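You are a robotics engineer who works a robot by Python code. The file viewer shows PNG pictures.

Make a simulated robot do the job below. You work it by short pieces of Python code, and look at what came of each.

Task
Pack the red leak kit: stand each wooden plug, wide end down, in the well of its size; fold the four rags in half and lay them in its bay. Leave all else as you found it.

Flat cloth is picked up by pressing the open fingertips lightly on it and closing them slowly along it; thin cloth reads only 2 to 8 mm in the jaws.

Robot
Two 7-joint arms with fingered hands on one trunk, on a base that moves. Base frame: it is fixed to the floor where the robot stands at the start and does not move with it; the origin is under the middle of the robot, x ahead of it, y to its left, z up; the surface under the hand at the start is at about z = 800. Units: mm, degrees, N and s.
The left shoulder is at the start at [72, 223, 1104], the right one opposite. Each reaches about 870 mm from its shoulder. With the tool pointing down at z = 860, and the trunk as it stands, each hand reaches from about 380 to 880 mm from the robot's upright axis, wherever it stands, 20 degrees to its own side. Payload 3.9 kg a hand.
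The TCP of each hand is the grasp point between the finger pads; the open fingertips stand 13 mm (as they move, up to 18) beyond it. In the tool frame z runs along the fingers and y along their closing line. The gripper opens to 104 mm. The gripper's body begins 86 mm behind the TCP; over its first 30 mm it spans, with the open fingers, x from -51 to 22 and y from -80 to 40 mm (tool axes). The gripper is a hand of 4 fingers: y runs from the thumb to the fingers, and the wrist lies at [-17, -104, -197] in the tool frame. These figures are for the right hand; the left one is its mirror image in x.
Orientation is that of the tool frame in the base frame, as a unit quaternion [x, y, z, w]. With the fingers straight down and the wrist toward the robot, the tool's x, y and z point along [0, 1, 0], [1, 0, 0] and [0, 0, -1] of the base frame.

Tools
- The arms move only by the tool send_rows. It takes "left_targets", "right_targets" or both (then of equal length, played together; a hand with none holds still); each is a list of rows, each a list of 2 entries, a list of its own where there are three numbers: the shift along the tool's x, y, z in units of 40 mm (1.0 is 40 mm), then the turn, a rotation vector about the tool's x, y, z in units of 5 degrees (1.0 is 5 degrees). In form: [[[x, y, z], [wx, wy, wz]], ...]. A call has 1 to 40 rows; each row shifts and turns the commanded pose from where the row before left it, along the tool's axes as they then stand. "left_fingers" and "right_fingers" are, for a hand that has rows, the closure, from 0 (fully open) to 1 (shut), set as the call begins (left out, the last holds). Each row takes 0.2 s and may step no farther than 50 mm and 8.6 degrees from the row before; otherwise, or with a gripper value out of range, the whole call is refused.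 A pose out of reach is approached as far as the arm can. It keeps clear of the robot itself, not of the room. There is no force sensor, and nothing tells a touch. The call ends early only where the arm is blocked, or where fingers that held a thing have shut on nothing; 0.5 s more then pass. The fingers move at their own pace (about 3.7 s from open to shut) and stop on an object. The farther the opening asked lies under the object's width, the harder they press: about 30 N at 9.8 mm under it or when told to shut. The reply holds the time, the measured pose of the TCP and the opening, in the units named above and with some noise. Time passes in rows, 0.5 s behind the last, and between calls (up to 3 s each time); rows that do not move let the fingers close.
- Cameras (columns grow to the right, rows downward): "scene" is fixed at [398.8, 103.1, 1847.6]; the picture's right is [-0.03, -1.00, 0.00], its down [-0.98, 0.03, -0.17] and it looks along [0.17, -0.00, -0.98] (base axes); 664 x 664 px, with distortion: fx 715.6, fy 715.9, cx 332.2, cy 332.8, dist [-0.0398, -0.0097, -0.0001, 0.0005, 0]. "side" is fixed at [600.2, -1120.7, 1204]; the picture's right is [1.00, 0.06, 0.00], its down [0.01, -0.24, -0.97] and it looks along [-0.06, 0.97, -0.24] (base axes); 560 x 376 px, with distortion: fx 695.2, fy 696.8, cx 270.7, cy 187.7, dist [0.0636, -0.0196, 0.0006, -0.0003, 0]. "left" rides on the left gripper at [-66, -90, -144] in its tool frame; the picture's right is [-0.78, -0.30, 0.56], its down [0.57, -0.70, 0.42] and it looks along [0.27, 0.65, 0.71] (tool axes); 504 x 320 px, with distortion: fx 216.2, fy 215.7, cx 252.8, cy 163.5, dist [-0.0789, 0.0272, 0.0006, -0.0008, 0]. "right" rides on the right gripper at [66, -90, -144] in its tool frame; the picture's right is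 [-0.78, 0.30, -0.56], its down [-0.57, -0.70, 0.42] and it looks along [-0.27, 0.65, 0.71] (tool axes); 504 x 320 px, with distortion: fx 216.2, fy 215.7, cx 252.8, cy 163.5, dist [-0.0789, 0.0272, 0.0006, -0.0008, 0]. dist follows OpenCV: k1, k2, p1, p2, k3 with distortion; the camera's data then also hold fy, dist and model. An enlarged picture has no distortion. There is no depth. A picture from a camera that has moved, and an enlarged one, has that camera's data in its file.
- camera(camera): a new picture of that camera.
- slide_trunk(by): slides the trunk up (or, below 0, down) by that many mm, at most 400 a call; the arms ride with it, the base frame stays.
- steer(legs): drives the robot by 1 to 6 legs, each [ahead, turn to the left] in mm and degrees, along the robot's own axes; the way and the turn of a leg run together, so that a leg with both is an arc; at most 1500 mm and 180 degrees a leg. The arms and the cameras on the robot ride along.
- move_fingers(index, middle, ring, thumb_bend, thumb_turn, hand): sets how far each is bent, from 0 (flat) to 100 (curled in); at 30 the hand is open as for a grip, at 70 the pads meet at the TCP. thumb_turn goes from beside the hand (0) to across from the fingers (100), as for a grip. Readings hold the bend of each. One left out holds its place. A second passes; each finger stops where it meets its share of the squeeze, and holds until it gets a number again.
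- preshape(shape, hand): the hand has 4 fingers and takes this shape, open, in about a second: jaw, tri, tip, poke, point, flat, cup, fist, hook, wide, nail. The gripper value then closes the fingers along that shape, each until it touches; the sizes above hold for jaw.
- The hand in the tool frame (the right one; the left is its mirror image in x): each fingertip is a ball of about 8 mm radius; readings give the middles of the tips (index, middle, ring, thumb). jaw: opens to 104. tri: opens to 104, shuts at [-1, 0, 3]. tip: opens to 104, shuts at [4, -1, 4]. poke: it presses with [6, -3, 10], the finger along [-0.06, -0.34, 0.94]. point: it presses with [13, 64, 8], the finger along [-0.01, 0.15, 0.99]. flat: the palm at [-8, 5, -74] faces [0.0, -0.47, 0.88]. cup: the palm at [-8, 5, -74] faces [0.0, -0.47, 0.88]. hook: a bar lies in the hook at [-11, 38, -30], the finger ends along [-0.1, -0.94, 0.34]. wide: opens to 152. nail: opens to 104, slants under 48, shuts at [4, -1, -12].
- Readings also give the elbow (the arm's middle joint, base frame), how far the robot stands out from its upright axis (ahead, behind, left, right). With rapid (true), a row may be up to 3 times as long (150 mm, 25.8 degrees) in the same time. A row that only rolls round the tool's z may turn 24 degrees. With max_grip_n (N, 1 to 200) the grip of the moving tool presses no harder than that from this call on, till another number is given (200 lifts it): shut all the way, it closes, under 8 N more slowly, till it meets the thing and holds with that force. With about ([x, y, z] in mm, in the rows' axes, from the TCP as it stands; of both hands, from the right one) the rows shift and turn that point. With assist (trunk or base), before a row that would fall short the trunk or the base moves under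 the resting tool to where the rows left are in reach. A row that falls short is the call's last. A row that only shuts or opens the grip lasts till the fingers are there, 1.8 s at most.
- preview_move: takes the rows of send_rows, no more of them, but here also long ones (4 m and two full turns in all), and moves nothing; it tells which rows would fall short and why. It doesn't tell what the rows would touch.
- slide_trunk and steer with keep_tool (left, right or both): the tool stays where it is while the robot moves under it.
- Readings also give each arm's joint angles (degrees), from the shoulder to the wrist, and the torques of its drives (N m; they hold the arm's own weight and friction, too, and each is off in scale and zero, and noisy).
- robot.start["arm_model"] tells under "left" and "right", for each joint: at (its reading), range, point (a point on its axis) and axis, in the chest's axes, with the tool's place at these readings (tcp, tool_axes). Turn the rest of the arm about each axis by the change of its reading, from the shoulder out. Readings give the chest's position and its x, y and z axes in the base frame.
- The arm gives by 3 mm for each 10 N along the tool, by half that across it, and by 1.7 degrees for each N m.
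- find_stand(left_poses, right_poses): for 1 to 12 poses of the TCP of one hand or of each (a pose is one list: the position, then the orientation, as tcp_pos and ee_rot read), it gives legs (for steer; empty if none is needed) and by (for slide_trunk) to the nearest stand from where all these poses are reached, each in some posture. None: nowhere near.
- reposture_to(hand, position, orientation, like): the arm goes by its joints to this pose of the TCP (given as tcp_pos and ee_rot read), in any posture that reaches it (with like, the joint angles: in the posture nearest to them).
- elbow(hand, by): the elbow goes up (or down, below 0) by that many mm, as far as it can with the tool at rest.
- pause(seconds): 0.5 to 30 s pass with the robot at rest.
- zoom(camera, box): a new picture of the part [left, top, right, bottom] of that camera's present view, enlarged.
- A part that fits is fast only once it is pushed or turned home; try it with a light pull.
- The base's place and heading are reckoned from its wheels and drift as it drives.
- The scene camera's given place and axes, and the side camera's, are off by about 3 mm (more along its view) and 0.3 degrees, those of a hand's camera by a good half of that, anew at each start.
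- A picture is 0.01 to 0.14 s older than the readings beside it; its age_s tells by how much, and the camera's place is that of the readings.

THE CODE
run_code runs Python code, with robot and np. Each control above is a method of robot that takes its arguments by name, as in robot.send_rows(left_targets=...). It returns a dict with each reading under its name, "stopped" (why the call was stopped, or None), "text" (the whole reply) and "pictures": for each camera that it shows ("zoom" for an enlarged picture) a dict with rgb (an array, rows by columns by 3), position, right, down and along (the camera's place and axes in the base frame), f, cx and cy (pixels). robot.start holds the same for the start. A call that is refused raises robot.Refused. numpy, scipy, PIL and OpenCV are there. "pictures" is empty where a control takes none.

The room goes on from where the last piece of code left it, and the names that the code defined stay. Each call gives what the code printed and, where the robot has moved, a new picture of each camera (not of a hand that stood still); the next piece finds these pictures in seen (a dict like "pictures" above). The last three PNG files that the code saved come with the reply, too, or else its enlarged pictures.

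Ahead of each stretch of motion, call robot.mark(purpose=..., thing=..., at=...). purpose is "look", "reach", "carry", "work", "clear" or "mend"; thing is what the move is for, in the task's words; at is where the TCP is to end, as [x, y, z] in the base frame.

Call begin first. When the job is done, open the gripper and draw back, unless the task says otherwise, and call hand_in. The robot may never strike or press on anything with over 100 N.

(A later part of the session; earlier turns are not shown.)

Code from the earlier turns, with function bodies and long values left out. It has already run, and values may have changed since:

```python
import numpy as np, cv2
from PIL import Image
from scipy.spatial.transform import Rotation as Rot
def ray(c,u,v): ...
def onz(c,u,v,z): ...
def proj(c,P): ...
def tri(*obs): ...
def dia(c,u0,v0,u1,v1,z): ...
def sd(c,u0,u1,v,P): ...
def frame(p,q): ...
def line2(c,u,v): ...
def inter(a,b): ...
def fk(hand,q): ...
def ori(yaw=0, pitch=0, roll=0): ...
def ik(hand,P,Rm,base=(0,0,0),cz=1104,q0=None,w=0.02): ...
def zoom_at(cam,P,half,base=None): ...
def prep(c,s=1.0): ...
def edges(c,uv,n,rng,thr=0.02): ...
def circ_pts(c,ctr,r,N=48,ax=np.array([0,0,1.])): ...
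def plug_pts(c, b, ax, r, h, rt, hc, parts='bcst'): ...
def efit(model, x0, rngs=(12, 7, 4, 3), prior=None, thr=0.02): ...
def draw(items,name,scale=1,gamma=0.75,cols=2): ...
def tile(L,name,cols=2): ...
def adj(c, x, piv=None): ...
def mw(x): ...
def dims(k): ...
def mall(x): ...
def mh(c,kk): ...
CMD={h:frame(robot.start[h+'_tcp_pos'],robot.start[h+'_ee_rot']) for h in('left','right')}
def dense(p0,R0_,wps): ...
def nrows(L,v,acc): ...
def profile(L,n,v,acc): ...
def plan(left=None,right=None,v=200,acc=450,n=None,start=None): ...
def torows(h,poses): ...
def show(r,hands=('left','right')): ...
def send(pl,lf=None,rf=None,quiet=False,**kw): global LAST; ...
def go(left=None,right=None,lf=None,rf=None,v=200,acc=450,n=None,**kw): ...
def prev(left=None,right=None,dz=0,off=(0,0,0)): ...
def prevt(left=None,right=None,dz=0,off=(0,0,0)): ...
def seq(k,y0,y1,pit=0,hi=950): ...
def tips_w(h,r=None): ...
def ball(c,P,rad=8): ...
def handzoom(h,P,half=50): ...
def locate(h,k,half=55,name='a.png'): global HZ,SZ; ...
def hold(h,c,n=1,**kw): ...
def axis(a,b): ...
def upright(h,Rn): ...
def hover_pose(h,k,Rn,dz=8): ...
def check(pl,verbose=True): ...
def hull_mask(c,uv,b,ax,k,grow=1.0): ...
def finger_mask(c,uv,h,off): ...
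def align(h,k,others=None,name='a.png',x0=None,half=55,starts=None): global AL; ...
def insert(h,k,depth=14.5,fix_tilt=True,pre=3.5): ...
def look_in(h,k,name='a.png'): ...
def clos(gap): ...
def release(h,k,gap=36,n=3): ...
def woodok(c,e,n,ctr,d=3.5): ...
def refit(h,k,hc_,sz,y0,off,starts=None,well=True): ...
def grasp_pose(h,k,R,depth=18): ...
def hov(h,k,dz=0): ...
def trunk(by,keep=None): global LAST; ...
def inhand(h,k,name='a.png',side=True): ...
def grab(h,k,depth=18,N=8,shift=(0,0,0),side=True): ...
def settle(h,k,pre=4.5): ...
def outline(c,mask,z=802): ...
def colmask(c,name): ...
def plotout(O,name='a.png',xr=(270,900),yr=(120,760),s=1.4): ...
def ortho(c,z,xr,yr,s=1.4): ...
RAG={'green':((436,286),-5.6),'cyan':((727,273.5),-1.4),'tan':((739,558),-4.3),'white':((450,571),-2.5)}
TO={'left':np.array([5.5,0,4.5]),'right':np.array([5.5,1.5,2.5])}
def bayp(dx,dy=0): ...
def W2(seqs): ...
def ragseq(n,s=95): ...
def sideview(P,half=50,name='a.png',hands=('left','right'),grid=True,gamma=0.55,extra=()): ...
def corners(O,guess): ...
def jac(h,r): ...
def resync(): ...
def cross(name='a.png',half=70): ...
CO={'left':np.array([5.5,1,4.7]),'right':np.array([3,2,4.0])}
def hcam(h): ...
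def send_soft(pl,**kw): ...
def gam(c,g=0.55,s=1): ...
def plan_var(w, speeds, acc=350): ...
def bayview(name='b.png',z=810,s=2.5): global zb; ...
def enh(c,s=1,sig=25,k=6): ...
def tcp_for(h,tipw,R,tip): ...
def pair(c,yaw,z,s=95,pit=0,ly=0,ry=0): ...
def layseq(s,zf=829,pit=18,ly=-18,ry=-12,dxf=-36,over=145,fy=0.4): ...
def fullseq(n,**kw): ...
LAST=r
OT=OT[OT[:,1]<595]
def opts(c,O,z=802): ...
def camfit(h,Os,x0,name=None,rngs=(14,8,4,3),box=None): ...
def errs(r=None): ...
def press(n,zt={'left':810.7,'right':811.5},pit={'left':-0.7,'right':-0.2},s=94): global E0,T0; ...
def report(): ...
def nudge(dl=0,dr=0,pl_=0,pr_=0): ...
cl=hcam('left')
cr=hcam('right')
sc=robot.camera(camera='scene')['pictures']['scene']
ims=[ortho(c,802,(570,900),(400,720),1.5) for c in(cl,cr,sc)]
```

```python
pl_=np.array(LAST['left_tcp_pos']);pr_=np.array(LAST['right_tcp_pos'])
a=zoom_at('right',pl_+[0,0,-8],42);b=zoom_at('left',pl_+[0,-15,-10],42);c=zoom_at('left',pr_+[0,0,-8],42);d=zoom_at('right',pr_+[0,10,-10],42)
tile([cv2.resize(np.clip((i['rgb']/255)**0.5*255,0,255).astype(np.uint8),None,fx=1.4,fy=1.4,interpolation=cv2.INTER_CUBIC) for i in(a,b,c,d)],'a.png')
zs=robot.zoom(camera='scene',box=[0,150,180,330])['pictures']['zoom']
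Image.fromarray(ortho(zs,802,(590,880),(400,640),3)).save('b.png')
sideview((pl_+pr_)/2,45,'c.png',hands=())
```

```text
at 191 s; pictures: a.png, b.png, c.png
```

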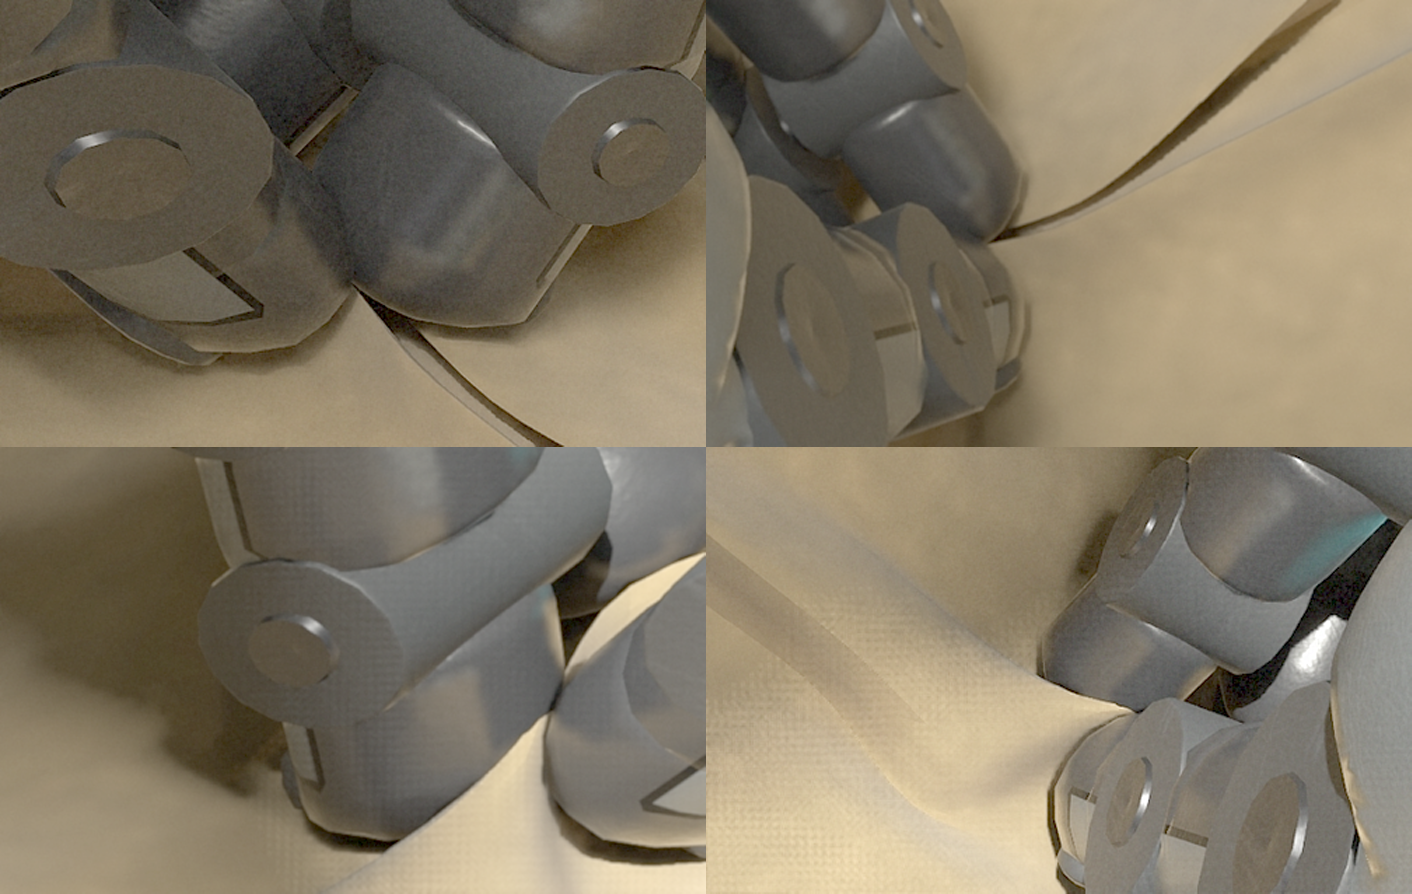

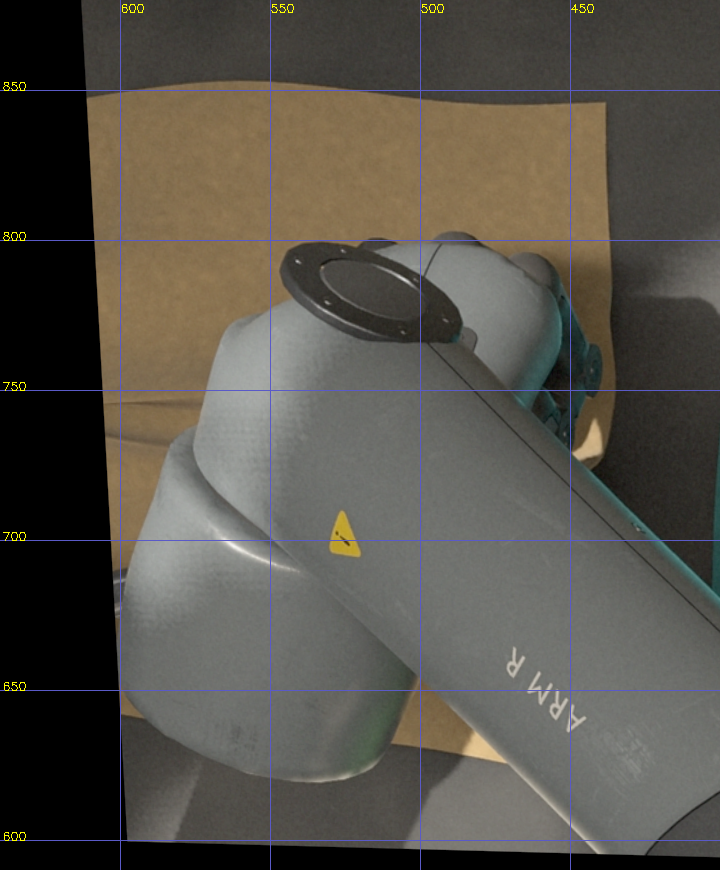

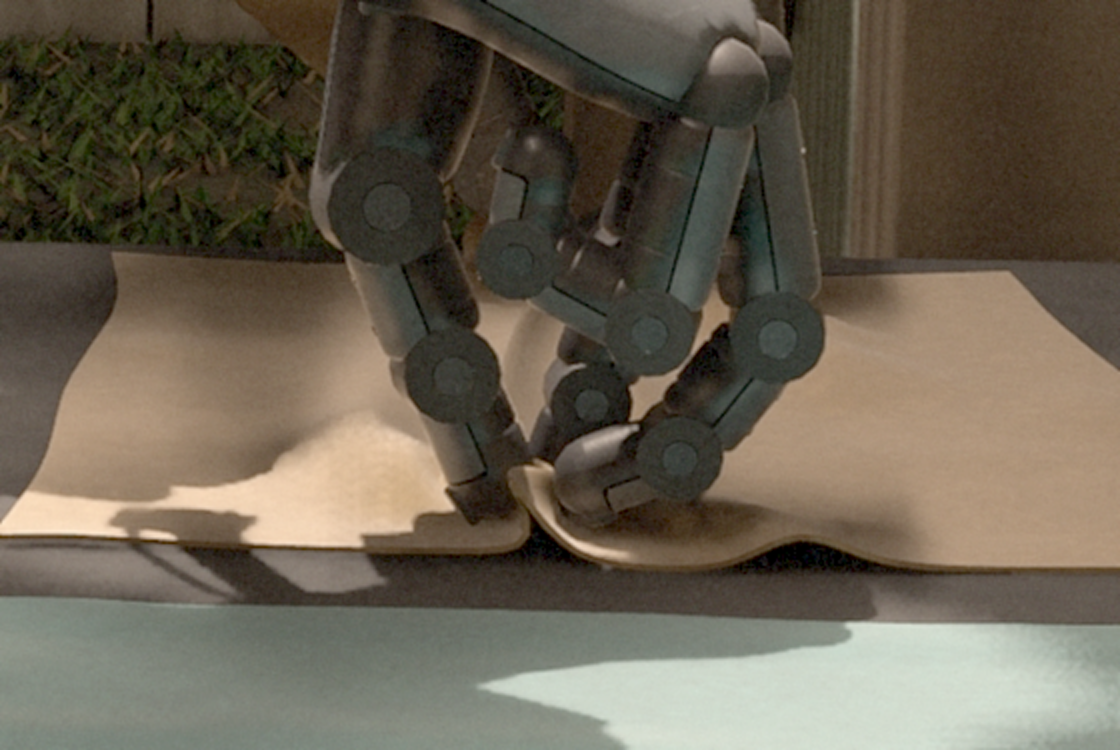

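```python
print(LAST['text'][:2500])
c=sideview([735,440,805],85,'c.png',hands=())
a=robot.zoom(camera='left',box=[170,110,340,320])['pictures']['zoom'];b=robot.zoom(camera='right',box=[0,0,180,130])['pictures']['zoom']
Image.fromarray(gam(a['rgb'],0.5) if False else np.clip((a['rgb']/255)**0.5*255,0,255).astype(np.uint8)).resize((a['rgb'].shape[1]*2,a['rgb'].shape[0]*2)).save('a.png')
Image.fromarray(np.clip((b['rgb']/255)**0.5*255,0,255).astype(np.uint8)).resize((b['rgb'].shape[1]*2,b['rgb'].shape[0]*2)).save('b.png')
```

```text
t: 191.1
left_tcp_pos: [736.6, 650.7, 808.1]
left_ee_rot: [0.735, 0.678, -0.001, -0.002]
left_finger_gap: 0.6
left_shape: tri
left_bend: [70.0, 70.0, 100.0, 72.0, 100.0]
left_fingertips: [[-7.9, 9.0, 2.8], [10.5, 5.9, 3.6], [29.9, -4.7, -64.5], [-1.3, -3.9, 1.6]]
left_joint angles: [28.4, 47.7, -24.6, 84.9, 42.7, -59.5, 19.3]
left_joint torques: [7.8, 9.93, 4.95, 3.78, -0.37, -0.16, -0.03]
left_elbow: [288.0, 720.0, 983.0]
right_tcp_pos: [722.5, 463.3, 808.5]
right_ee_rot: [0.735, 0.678, 0.003, 0.0]
right_finger_gap: 4.4
right_shape: tri
right_bend: [71.0, 71.0, 100.0, 65.0, 100.0]
right_fingertips: [[6.5, 1.1, 3.7], [-10.4, 7.3, -0.5], [-29.9, -4.2, -64.5], [-0.8, -12.1, 1.8]]
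right_joint angles: [87.4, -2.8, -88.0, 28.6, -116.5, 56.2, -114.4]
right_joint torques: [17.33, 6.83, 1.37, -2.37, -0.42, -0.33, 0.11]
right_elbow: [410.0, 205.0, 1112.9]
left joints allow a turn about the tool's z of: [70.0, -20.0]
right joints allow a turn about the tool's z of: [10.0, -40.0]
trunk travel left (down, up): [-596.0, 344.0]
robot x, y, heading: [58.2, 310.3, -0.4]
stands out: [730.0, 240.0, 490.0, 300.0]
chest position: [57.8, 306.7, 1142.5]
chest axes: [[1.0, -0.0087, 0.0016], [0.0087, 1.0, 0.0004], [-0.0017, -0.0003, 1.0]]
at 191 s; pictures: c.png, a.png, b.png
```

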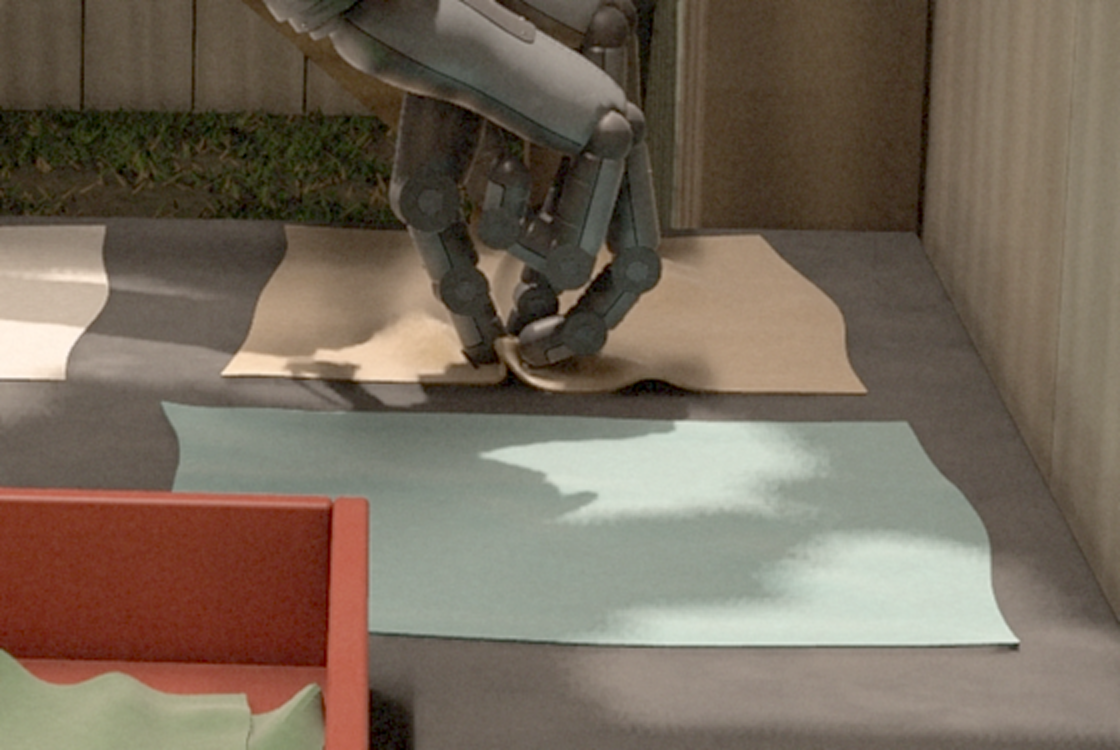

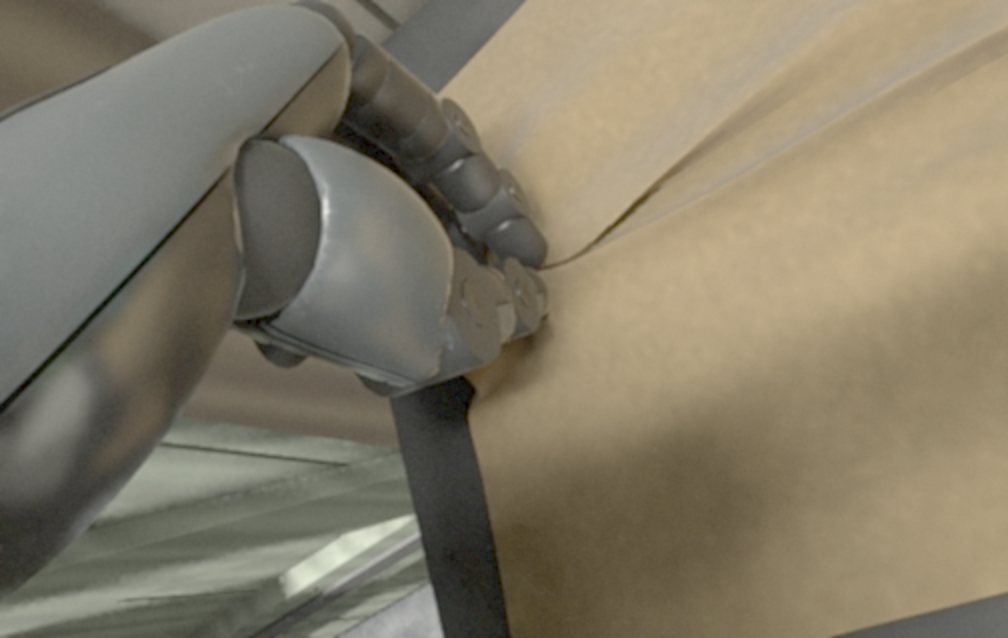

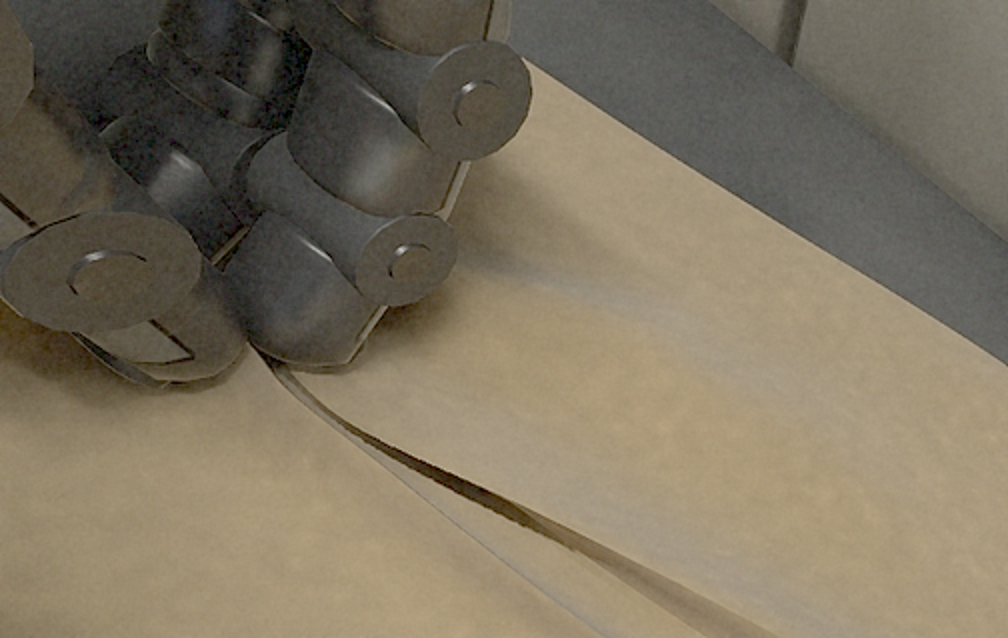

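```python
robot.mark(purpose='mend',thing='tan rag',at=CMD['right'][0].round().tolist())
r=send_soft({h:[CMD[h]]*7 for h in CMD},lf=clos(46),rf=clos(40));report()
def rv(xr=(570,900),yr=(400,720)):
    global cl,cr,sc
    cl=hcam('left');cr=hcam('right');sc=robot.camera(camera='scene')['pictures']['scene']
    ims=[ortho(c,802,xr,yr,1.5) for c in(cl,cr,sc)]
    Image.fromarray(np.hstack(ims)).save('b.png')
rv();cross();c=sideview([735,440,805],65,'c.png',hands=())
```

```text
left tcp [737.  650.9 806.2] err [-0.2 -0.7  3.1] rot [-0.  -0.1 -0.1] gap 31.6 q [28, 48, -25, 85, 43, -59, 19] elb [288, 720, 982]
right tcp [725.3 462.5 809.1] err [ 0.4 -0.2  3.3] rot [ 0.1 -0.3 -0.2] gap 27.8 q [88, -3, -88, 28, -117, 56, -114] elb [410, 205, 1114]
t 194.2 chest [58.6, 306.6, 1142.3] stopped None
left true [744.  653.4 810.2] gives [-0.2 -1.3  1.5  0.2 -0.2 -0.3] F~ [ 2.  -1.1  2.5] gap 31.6 [[-8.6, 24.0, 3.1], [11.1, 24.3, 2.6], [29.4, -6.7, -56.1], [0.1, -19.6, 2.5]]
right true [729.8 467.  812.6] gives [ 0.  -0.3  1.9  0.  -0.2 -0.3] F~ [2.3 0.8 5.2] gap 27.8 [[9.5, 26.8, 3.9], [-10.9, 20.3, 3.0], [-29.7, -7.2, -56.3], [0.5, -16.9, 1.9]]
at 194 s; pictures: scene, right, left, side, b.png, a.png, c.png
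```

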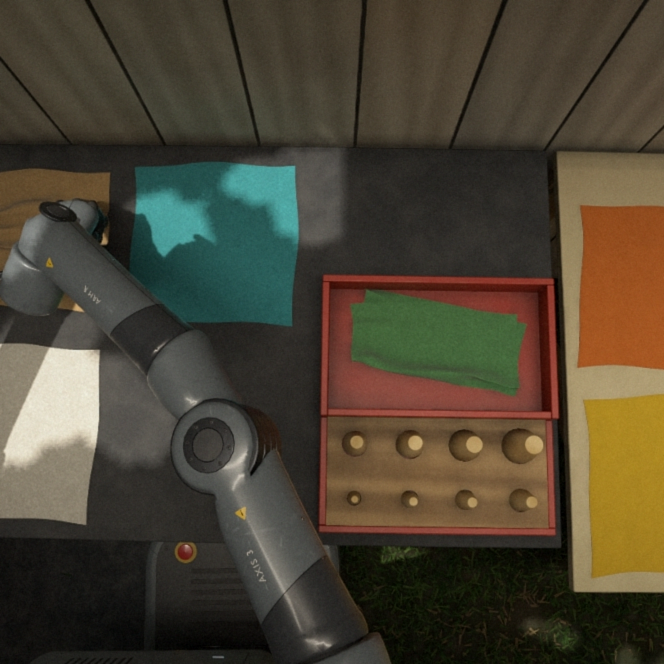

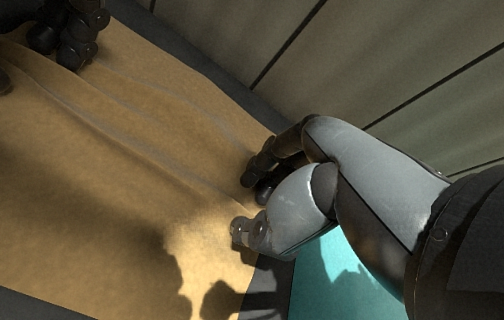

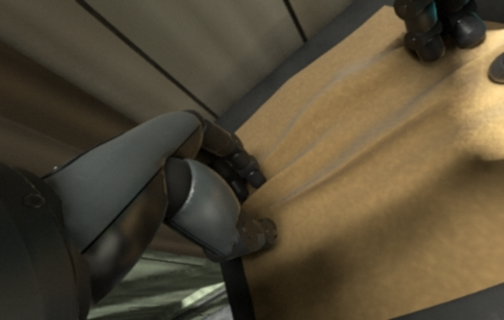

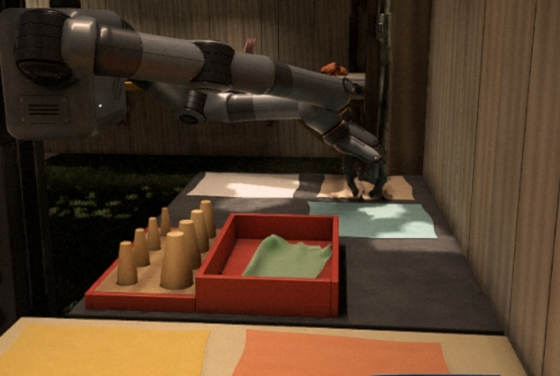

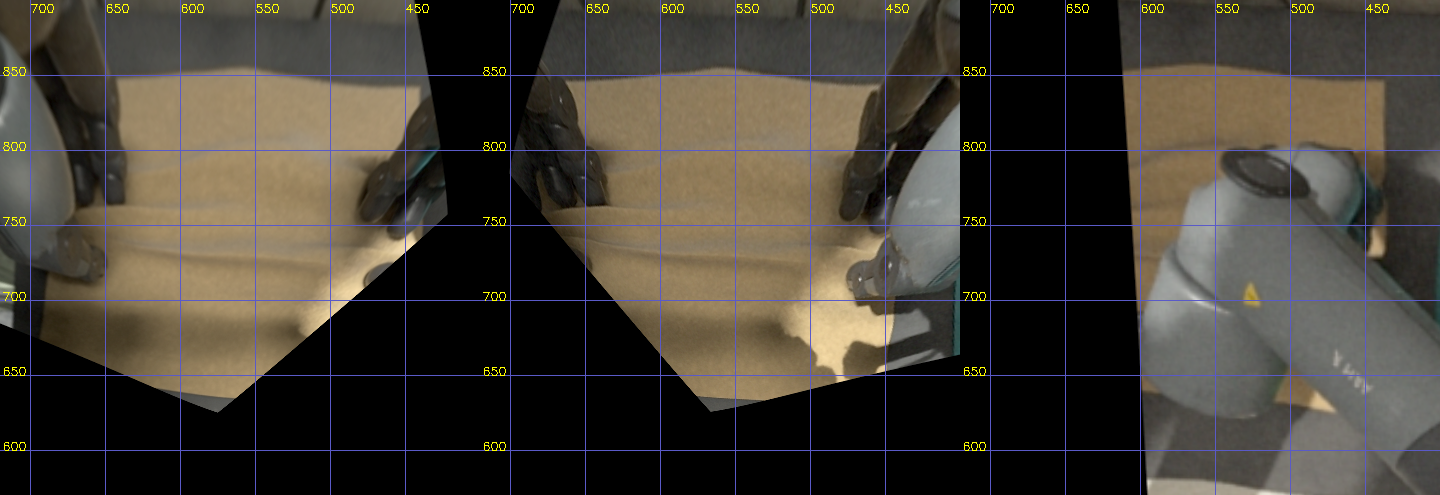

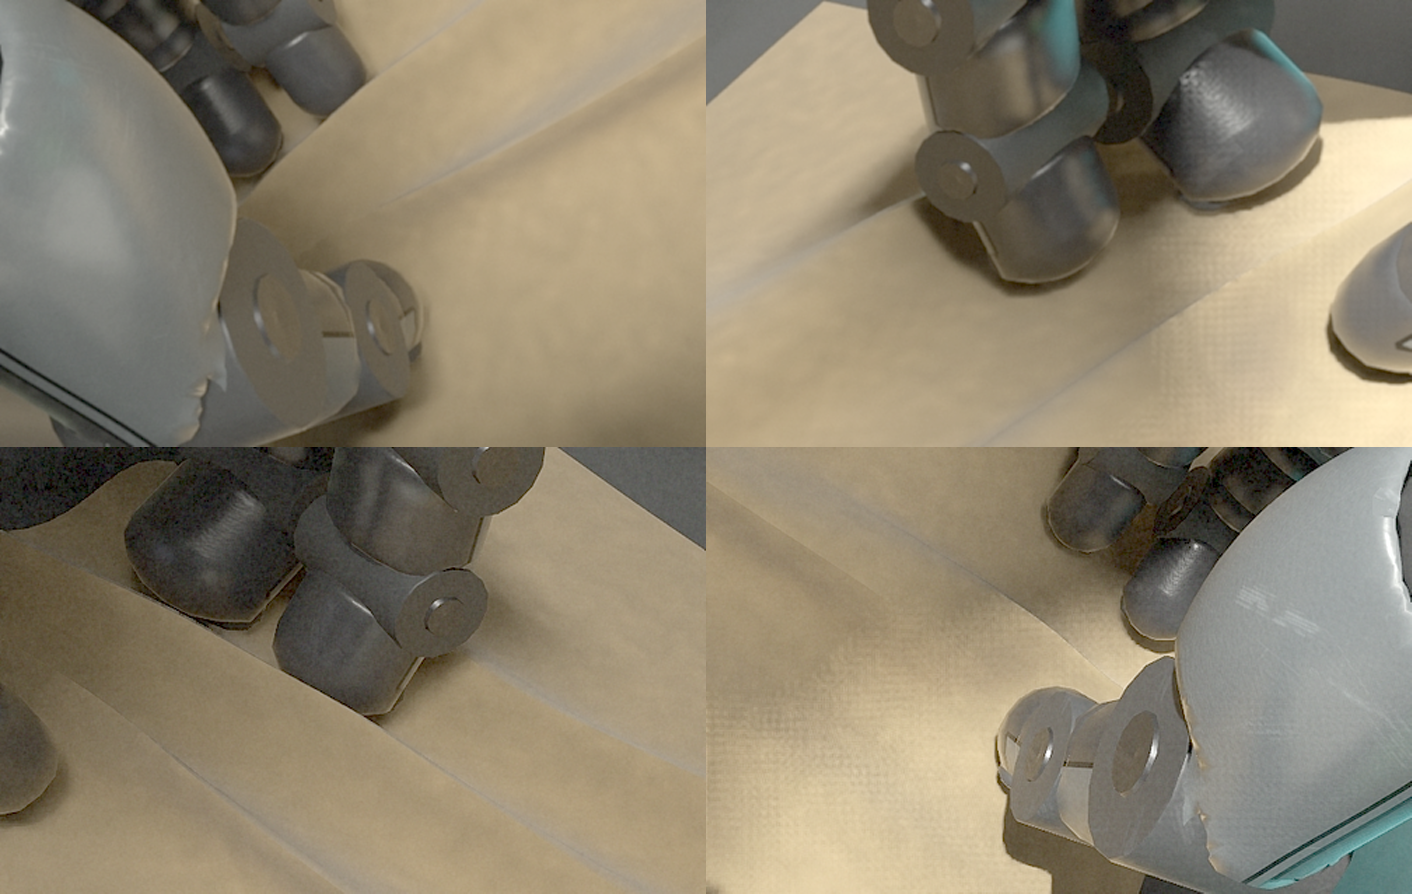

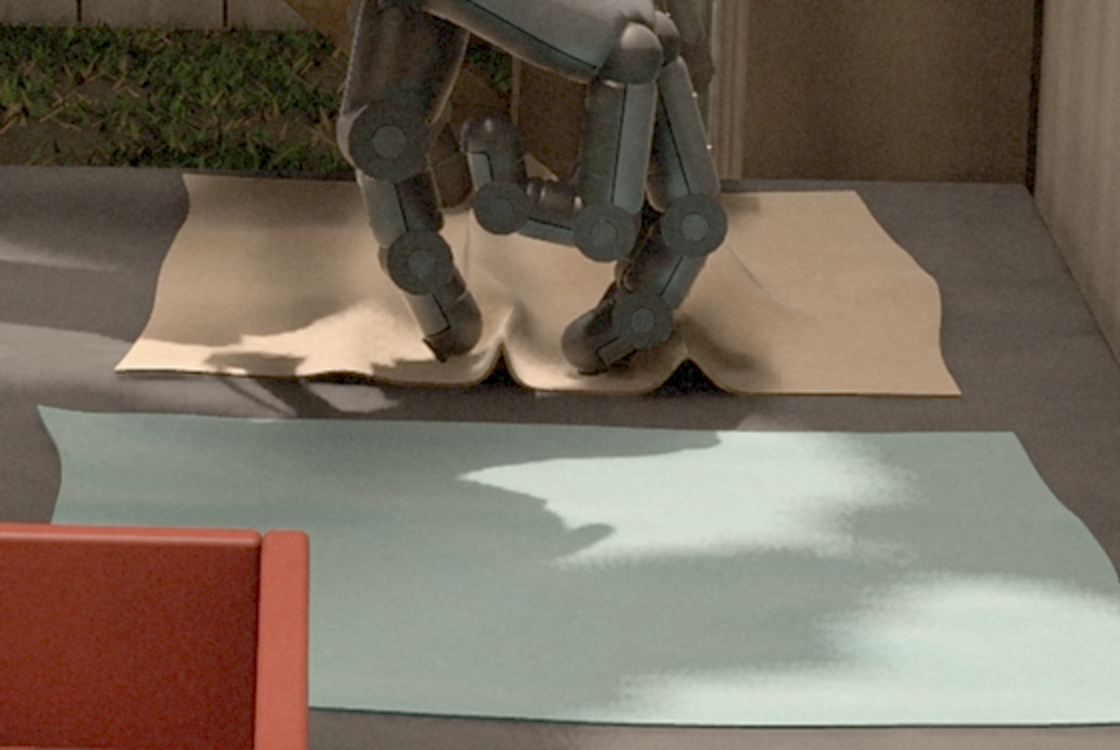

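```python
r=robot.camera(camera='left');print(r['text'][:900]) 
cl=hcam('left');cr=hcam('right')
zl=adj(robot.zoom(camera='left',box=[200,0,504,320])['pictures']['zoom'],np.r_[CO['left'],0,0,0])
zr=adj(robot.zoom(camera='right',box=[0,0,304,320])['pictures']['zoom'],np.r_[CO['right'],0,0,0])
Image.fromarray(np.hstack([ortho(c,802,(610,880),(410,710),2.6) for c in(zl,zr)])).save('b.png')
a=robot.zoom(camera='right',box=[0,0,200,150])['pictures']['zoom'];b=robot.zoom(camera='left',box=[200,100,400,320])['pictures']['zoom']
g=lambda a,f:cv2.resize(np.clip((a['rgb']/255)**0.55*255,0,255).astype(np.uint8),None,fx=f,fy=f,interpolation=cv2.INTER_CUBIC)
Image.fromarray(g(a,2.2)).save('a.png');Image.fromarray(g(b,2.2)).save('c.png')
```

```text
taken
at 194 s; pictures: b.png, a.png, c.png
```

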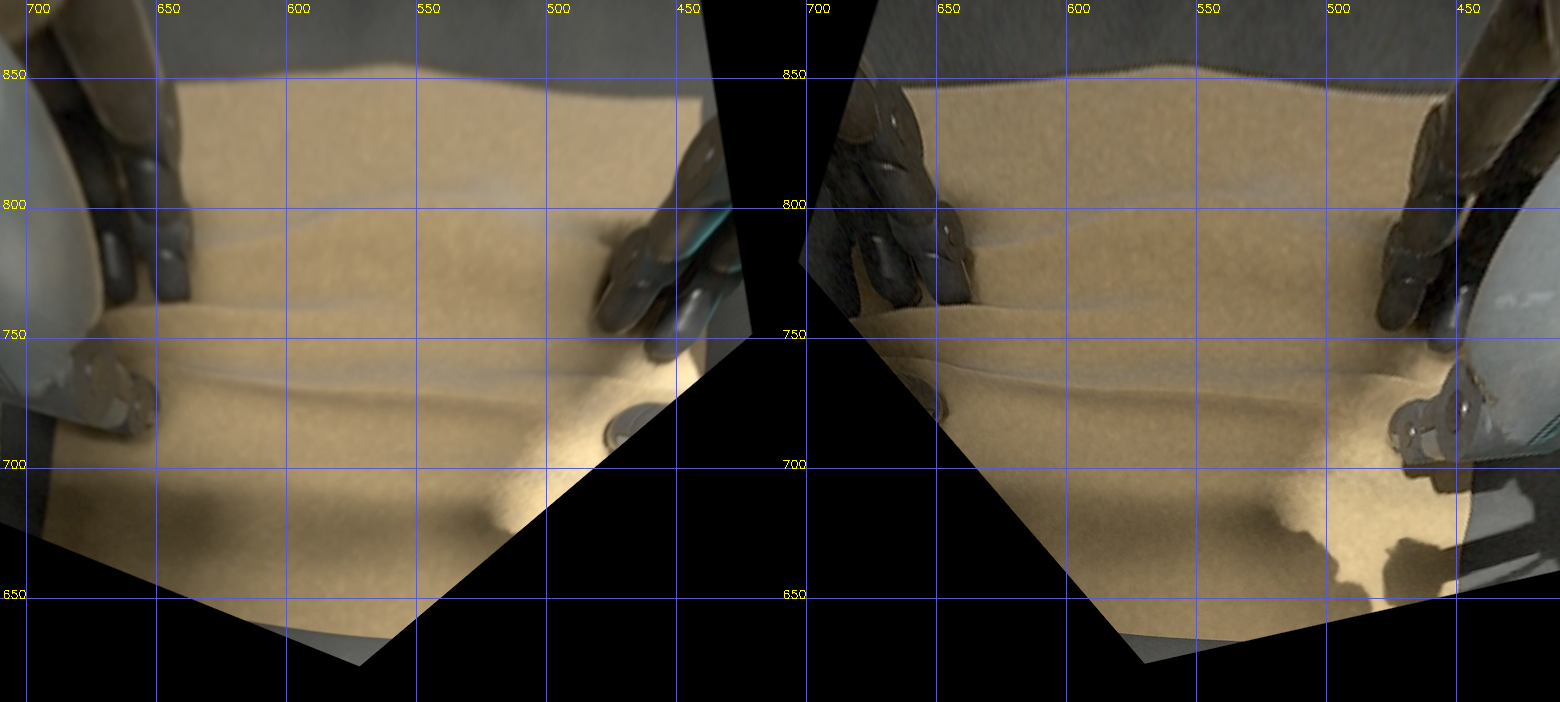

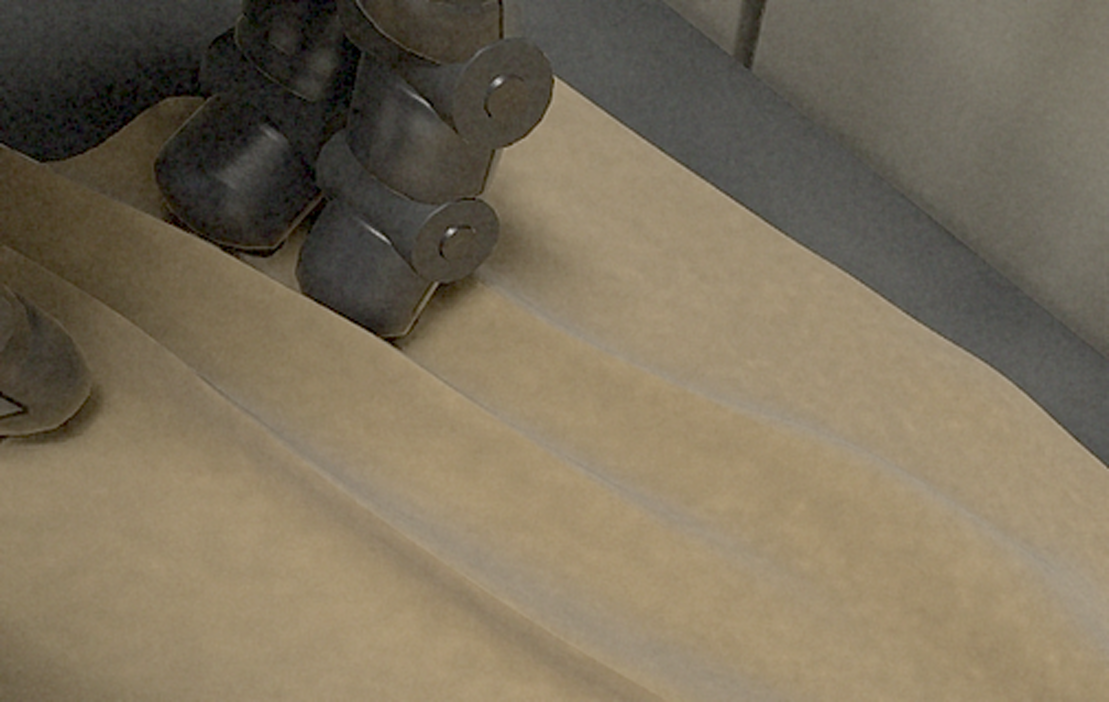

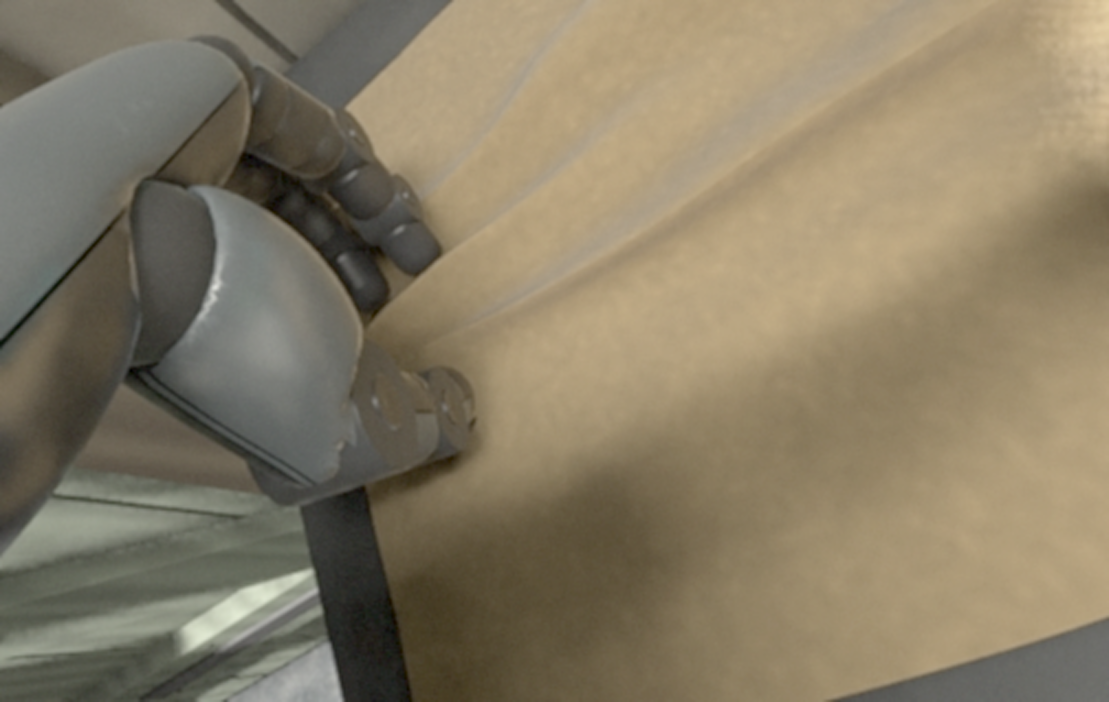

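```python
y=RAG['tan'][1];ex=np.array([np.cos(np.radians(y)),np.sin(np.radians(y)),0])
w={}
for h,d in(('left',44),('right',30)):
    p,R=CMD[h];th=np.array([0,-23,10.5]);T=p+R@th;R2=ori(y,7.5)
    w[h]=[(T-R2@th+[0,0,0.3],R2,0),(T-R2@th-ex*d+[0,0,0.3],R2,0)]
    print(h,p,w[h])
pl1=plan([w['left'][0]],[w['right'][0]],n=2)
keep=dict(CMD)
for h in CMD: CMD[h]=pl1[h][-1]
pl2=plan([w['left'][1]],[w['right'][1]],v=55,acc=200)
CMD.update(keep)
pl={h:pl1[h]+pl2[h] for h in CMD};print(len(pl['left']),check(pl))
robot.mark(purpose='mend',thing='tan rag',at=w['right'][1][0].round().tolist())
r=send_soft(pl,lf=clos(34),rf=clos(34));report()
rv();cross();c=sideview([715,440,805],65,'c.png',hands=())
```

```text
left [737.2 651.6 803.1] [(array([735.6, 651.8, 806.5]), array([[ 0.1,  1. ,  0.1],
       [ 1. , -0.1, -0. ],
       [ 0. ,  0.1, -1. ]]), 0), (array([691.7, 655.1, 806.5]), array([[ 0.1,  1. ,  0.1],
       [ 1. , -0.1, -0. ],
       [ 0. ,  0.1, -1. ]]), 0)]
right [724.9 462.7 805.8] [(array([723.4, 462.8, 808.9]), array([[ 0.1,  1. ,  0.1],
       [ 1. , -0.1, -0. ],
       [ 0. ,  0.1, -1. ]]), 0), (array([693.5, 465.1, 808.9]), array([[ 0.1,  1. ,  0.1],
       [ 1. , -0.1, -0. ],
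       [ 0. ,  0.1, -1. ]]), 0)]
10 True
left tcp [692.8 654.6 810.4] err [ 1.1 -0.5  3.9] rot [-0.3 -0.   0.2] gap 36.2 q [13, 51, -18, 100, 36, -52, 25] elb [221, 744, 966]
right tcp [696.5 463.8 813.1] err [ 3.  -1.3  4.2] rot [-0.  -0.3 -0.4] gap 36.8 q [92, 3, -96, 49, -124, 60, -94] elb [423, 182, 1139]
t 196.7 chest [59.0, 306.4, 1142.6] stopped None
left true [699.8 657.1 814.4] gives [ 1.1 -1.1  2.3 -0.1 -0.1 -0.1] F~ [ 5.6 -1.3  3.8] gap 36.2 [[-8.8, 24.8, 4.1], [10.5, 25.6, 4.3], [30.2, -6.4, -54.4], [-0.4, -26.2, 2.6]]
right true [701.  468.3 816.6] gives [ 2.6 -1.4  2.8 -0.1 -0.2 -0.5] F~ [ 3.9 -0.6  7.6] gap 36.8 [[9.7, 25.9, 4.4], [-11.5, 25.4, 4.3], [-30.7, -7.5, -54.2], [0.1, -27.3, 2.6]]
at 197 s; pictures: scene, right, left, side, b.png, a.png, c.png
```

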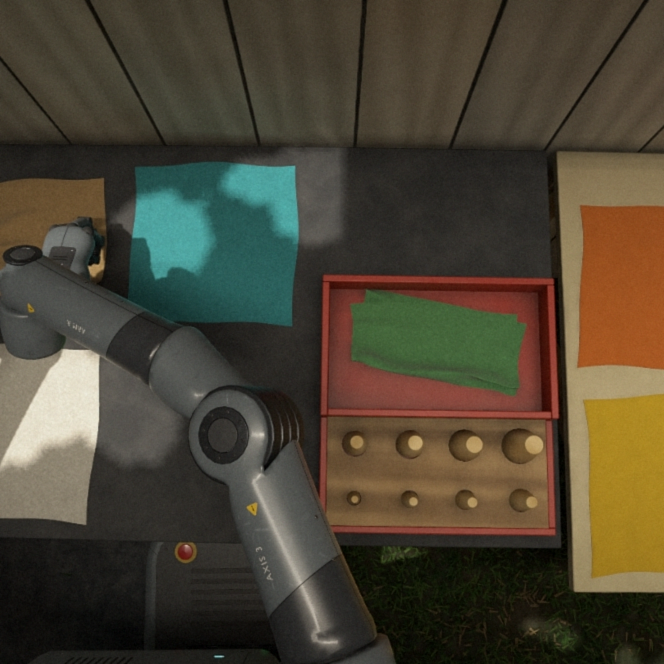

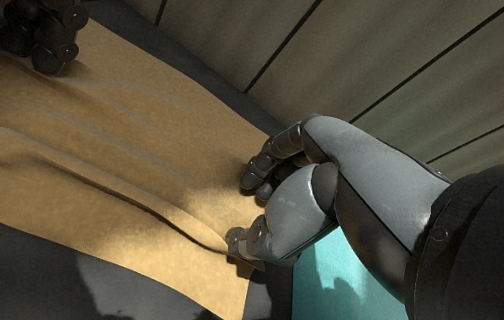

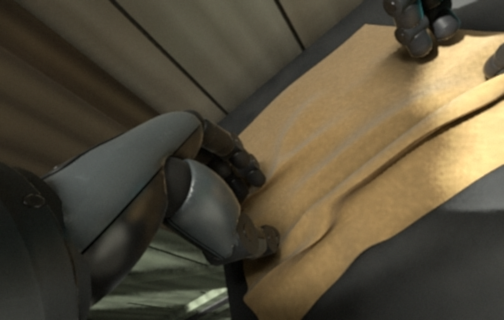

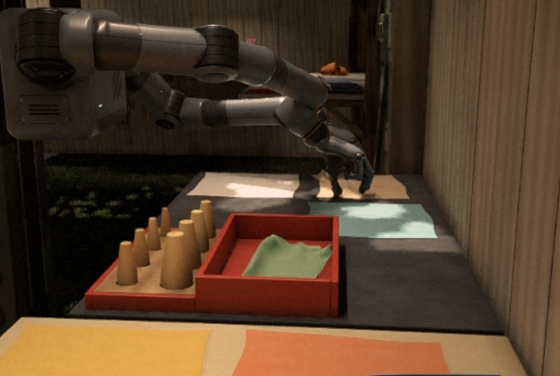

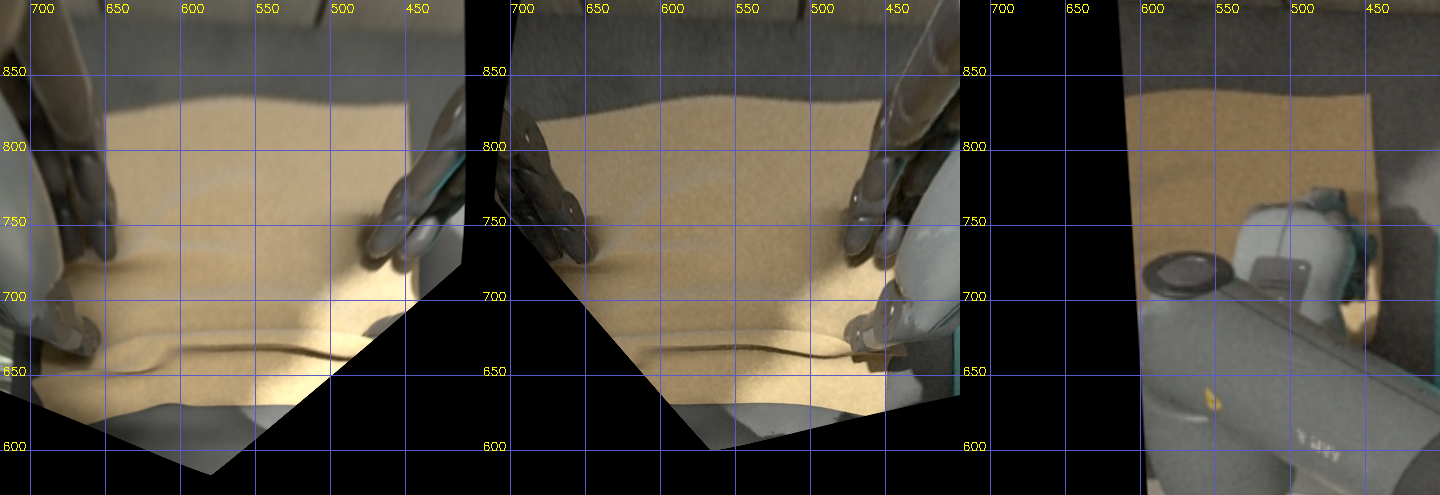

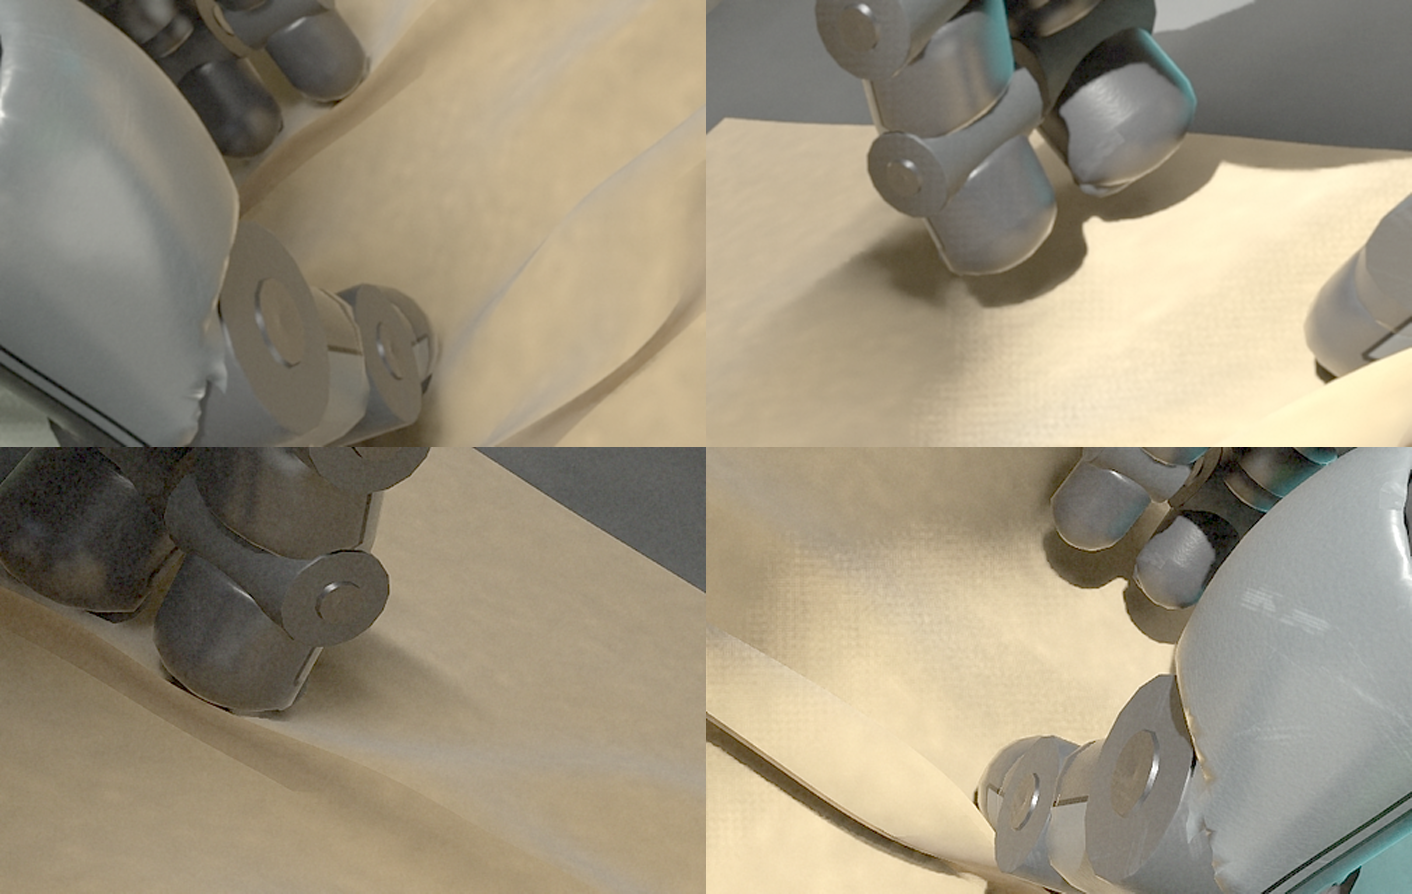

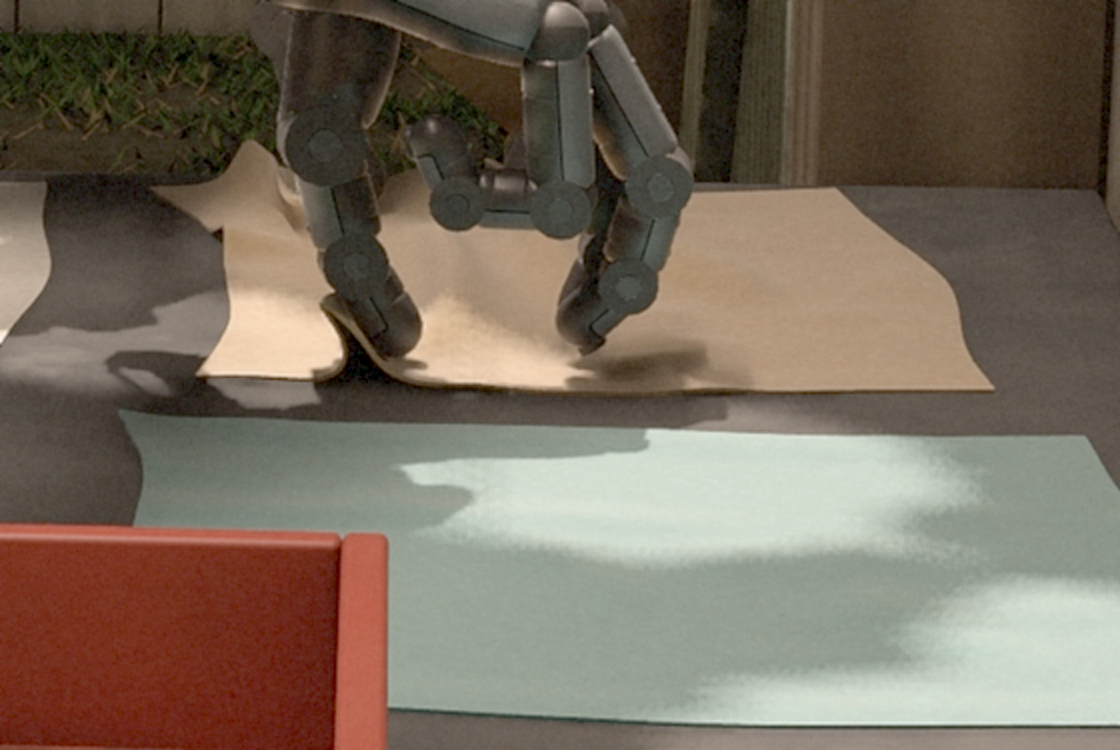

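```python
zl=adj(robot.zoom(camera='left',box=[200,0,504,320])['pictures']['zoom'],np.r_[CO['left'],0,0,0])
tgt={'left':np.array([706.0,657.5,0]),'right':np.array([709.5,472.0,0])}
zc={'left':803.0,'right':805.3};pt={'left':-0.4,'right':-0.5};w={}
for h in CMD:
    p,R=CMD[h];q=np.r_[(tgt[h]-TO[h])[:2],zc[h]]
    w[h]=[(p+[0,0,10],ori(-2,5),3),(q+[0,0,13],ori(-2,pt[h]),3),(q,ori(-2,pt[h]),0)]
pl=plan(w['left'],w['right'],v=35,acc=200);print(len(pl['left']),check(pl))
robot.mark(purpose='mend',thing='tan rag',at=w['right'][2][0].round().tolist())
r=send_soft(pl);report()
rv();cross();c=sideview([715,440,805],65,'c.png',hands=())
for h in CMD: print(h,tips_w(h)+TO[h])
```

```text
10 True
left tcp [698.6 655.3 807. ] err [-0.4  0.3  4. ] rot [-0.1 -0.2 -0.1] gap 36.8 q [20, 50, -21, 95, 40, -61, 25] elb [252, 736, 974]
right tcp [704.9 467.6 809.3] err [-0.1  0.1  4. ] rot [ 0.1 -0.1  0.1] gap 36.2 q [88, 1, -90, 37, -116, 57, -112] elb [418, 189, 1122]
t 199.1 chest [58.0, 306.8, 1142.8] stopped None
left true [705.6 657.8 811. ] gives [-0.4 -0.3  2.4  0.1 -0.2 -0.4] F~ [1.4 0.8 3.3] gap 36.8 [[-8.8, 24.8, 4.1], [10.5, 25.6, 4.3], [30.2, -6.4, -54.4], [-0.4, -27.2, 2.8]]
right true [709.4 472.1 812.8] gives [-0.5 -0.   2.6 -0.  -0.  -0. ] F~ [1.8 1.9 4.8] gap 36.2 [[9.7, 25.9, 4.4], [-11.4, 24.9, 3.9], [-30.7, -7.5, -54.2], [0.1, -27.3, 2.6]]
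left [[730.  648.1 806.8]
 [731.6 667.3 806.6]
 [700.5 688.3 865.4]
 [678.4 658.4 808.3]]
right [[735.6 480.9 808.2]
 [733.9 459.9 808.7]
 [701.2 441.6 867. ]
 [682.1 473.1 810.4]]
at 199 s; pictures: scene, right, left, side, b.png, a.png, c.png
```

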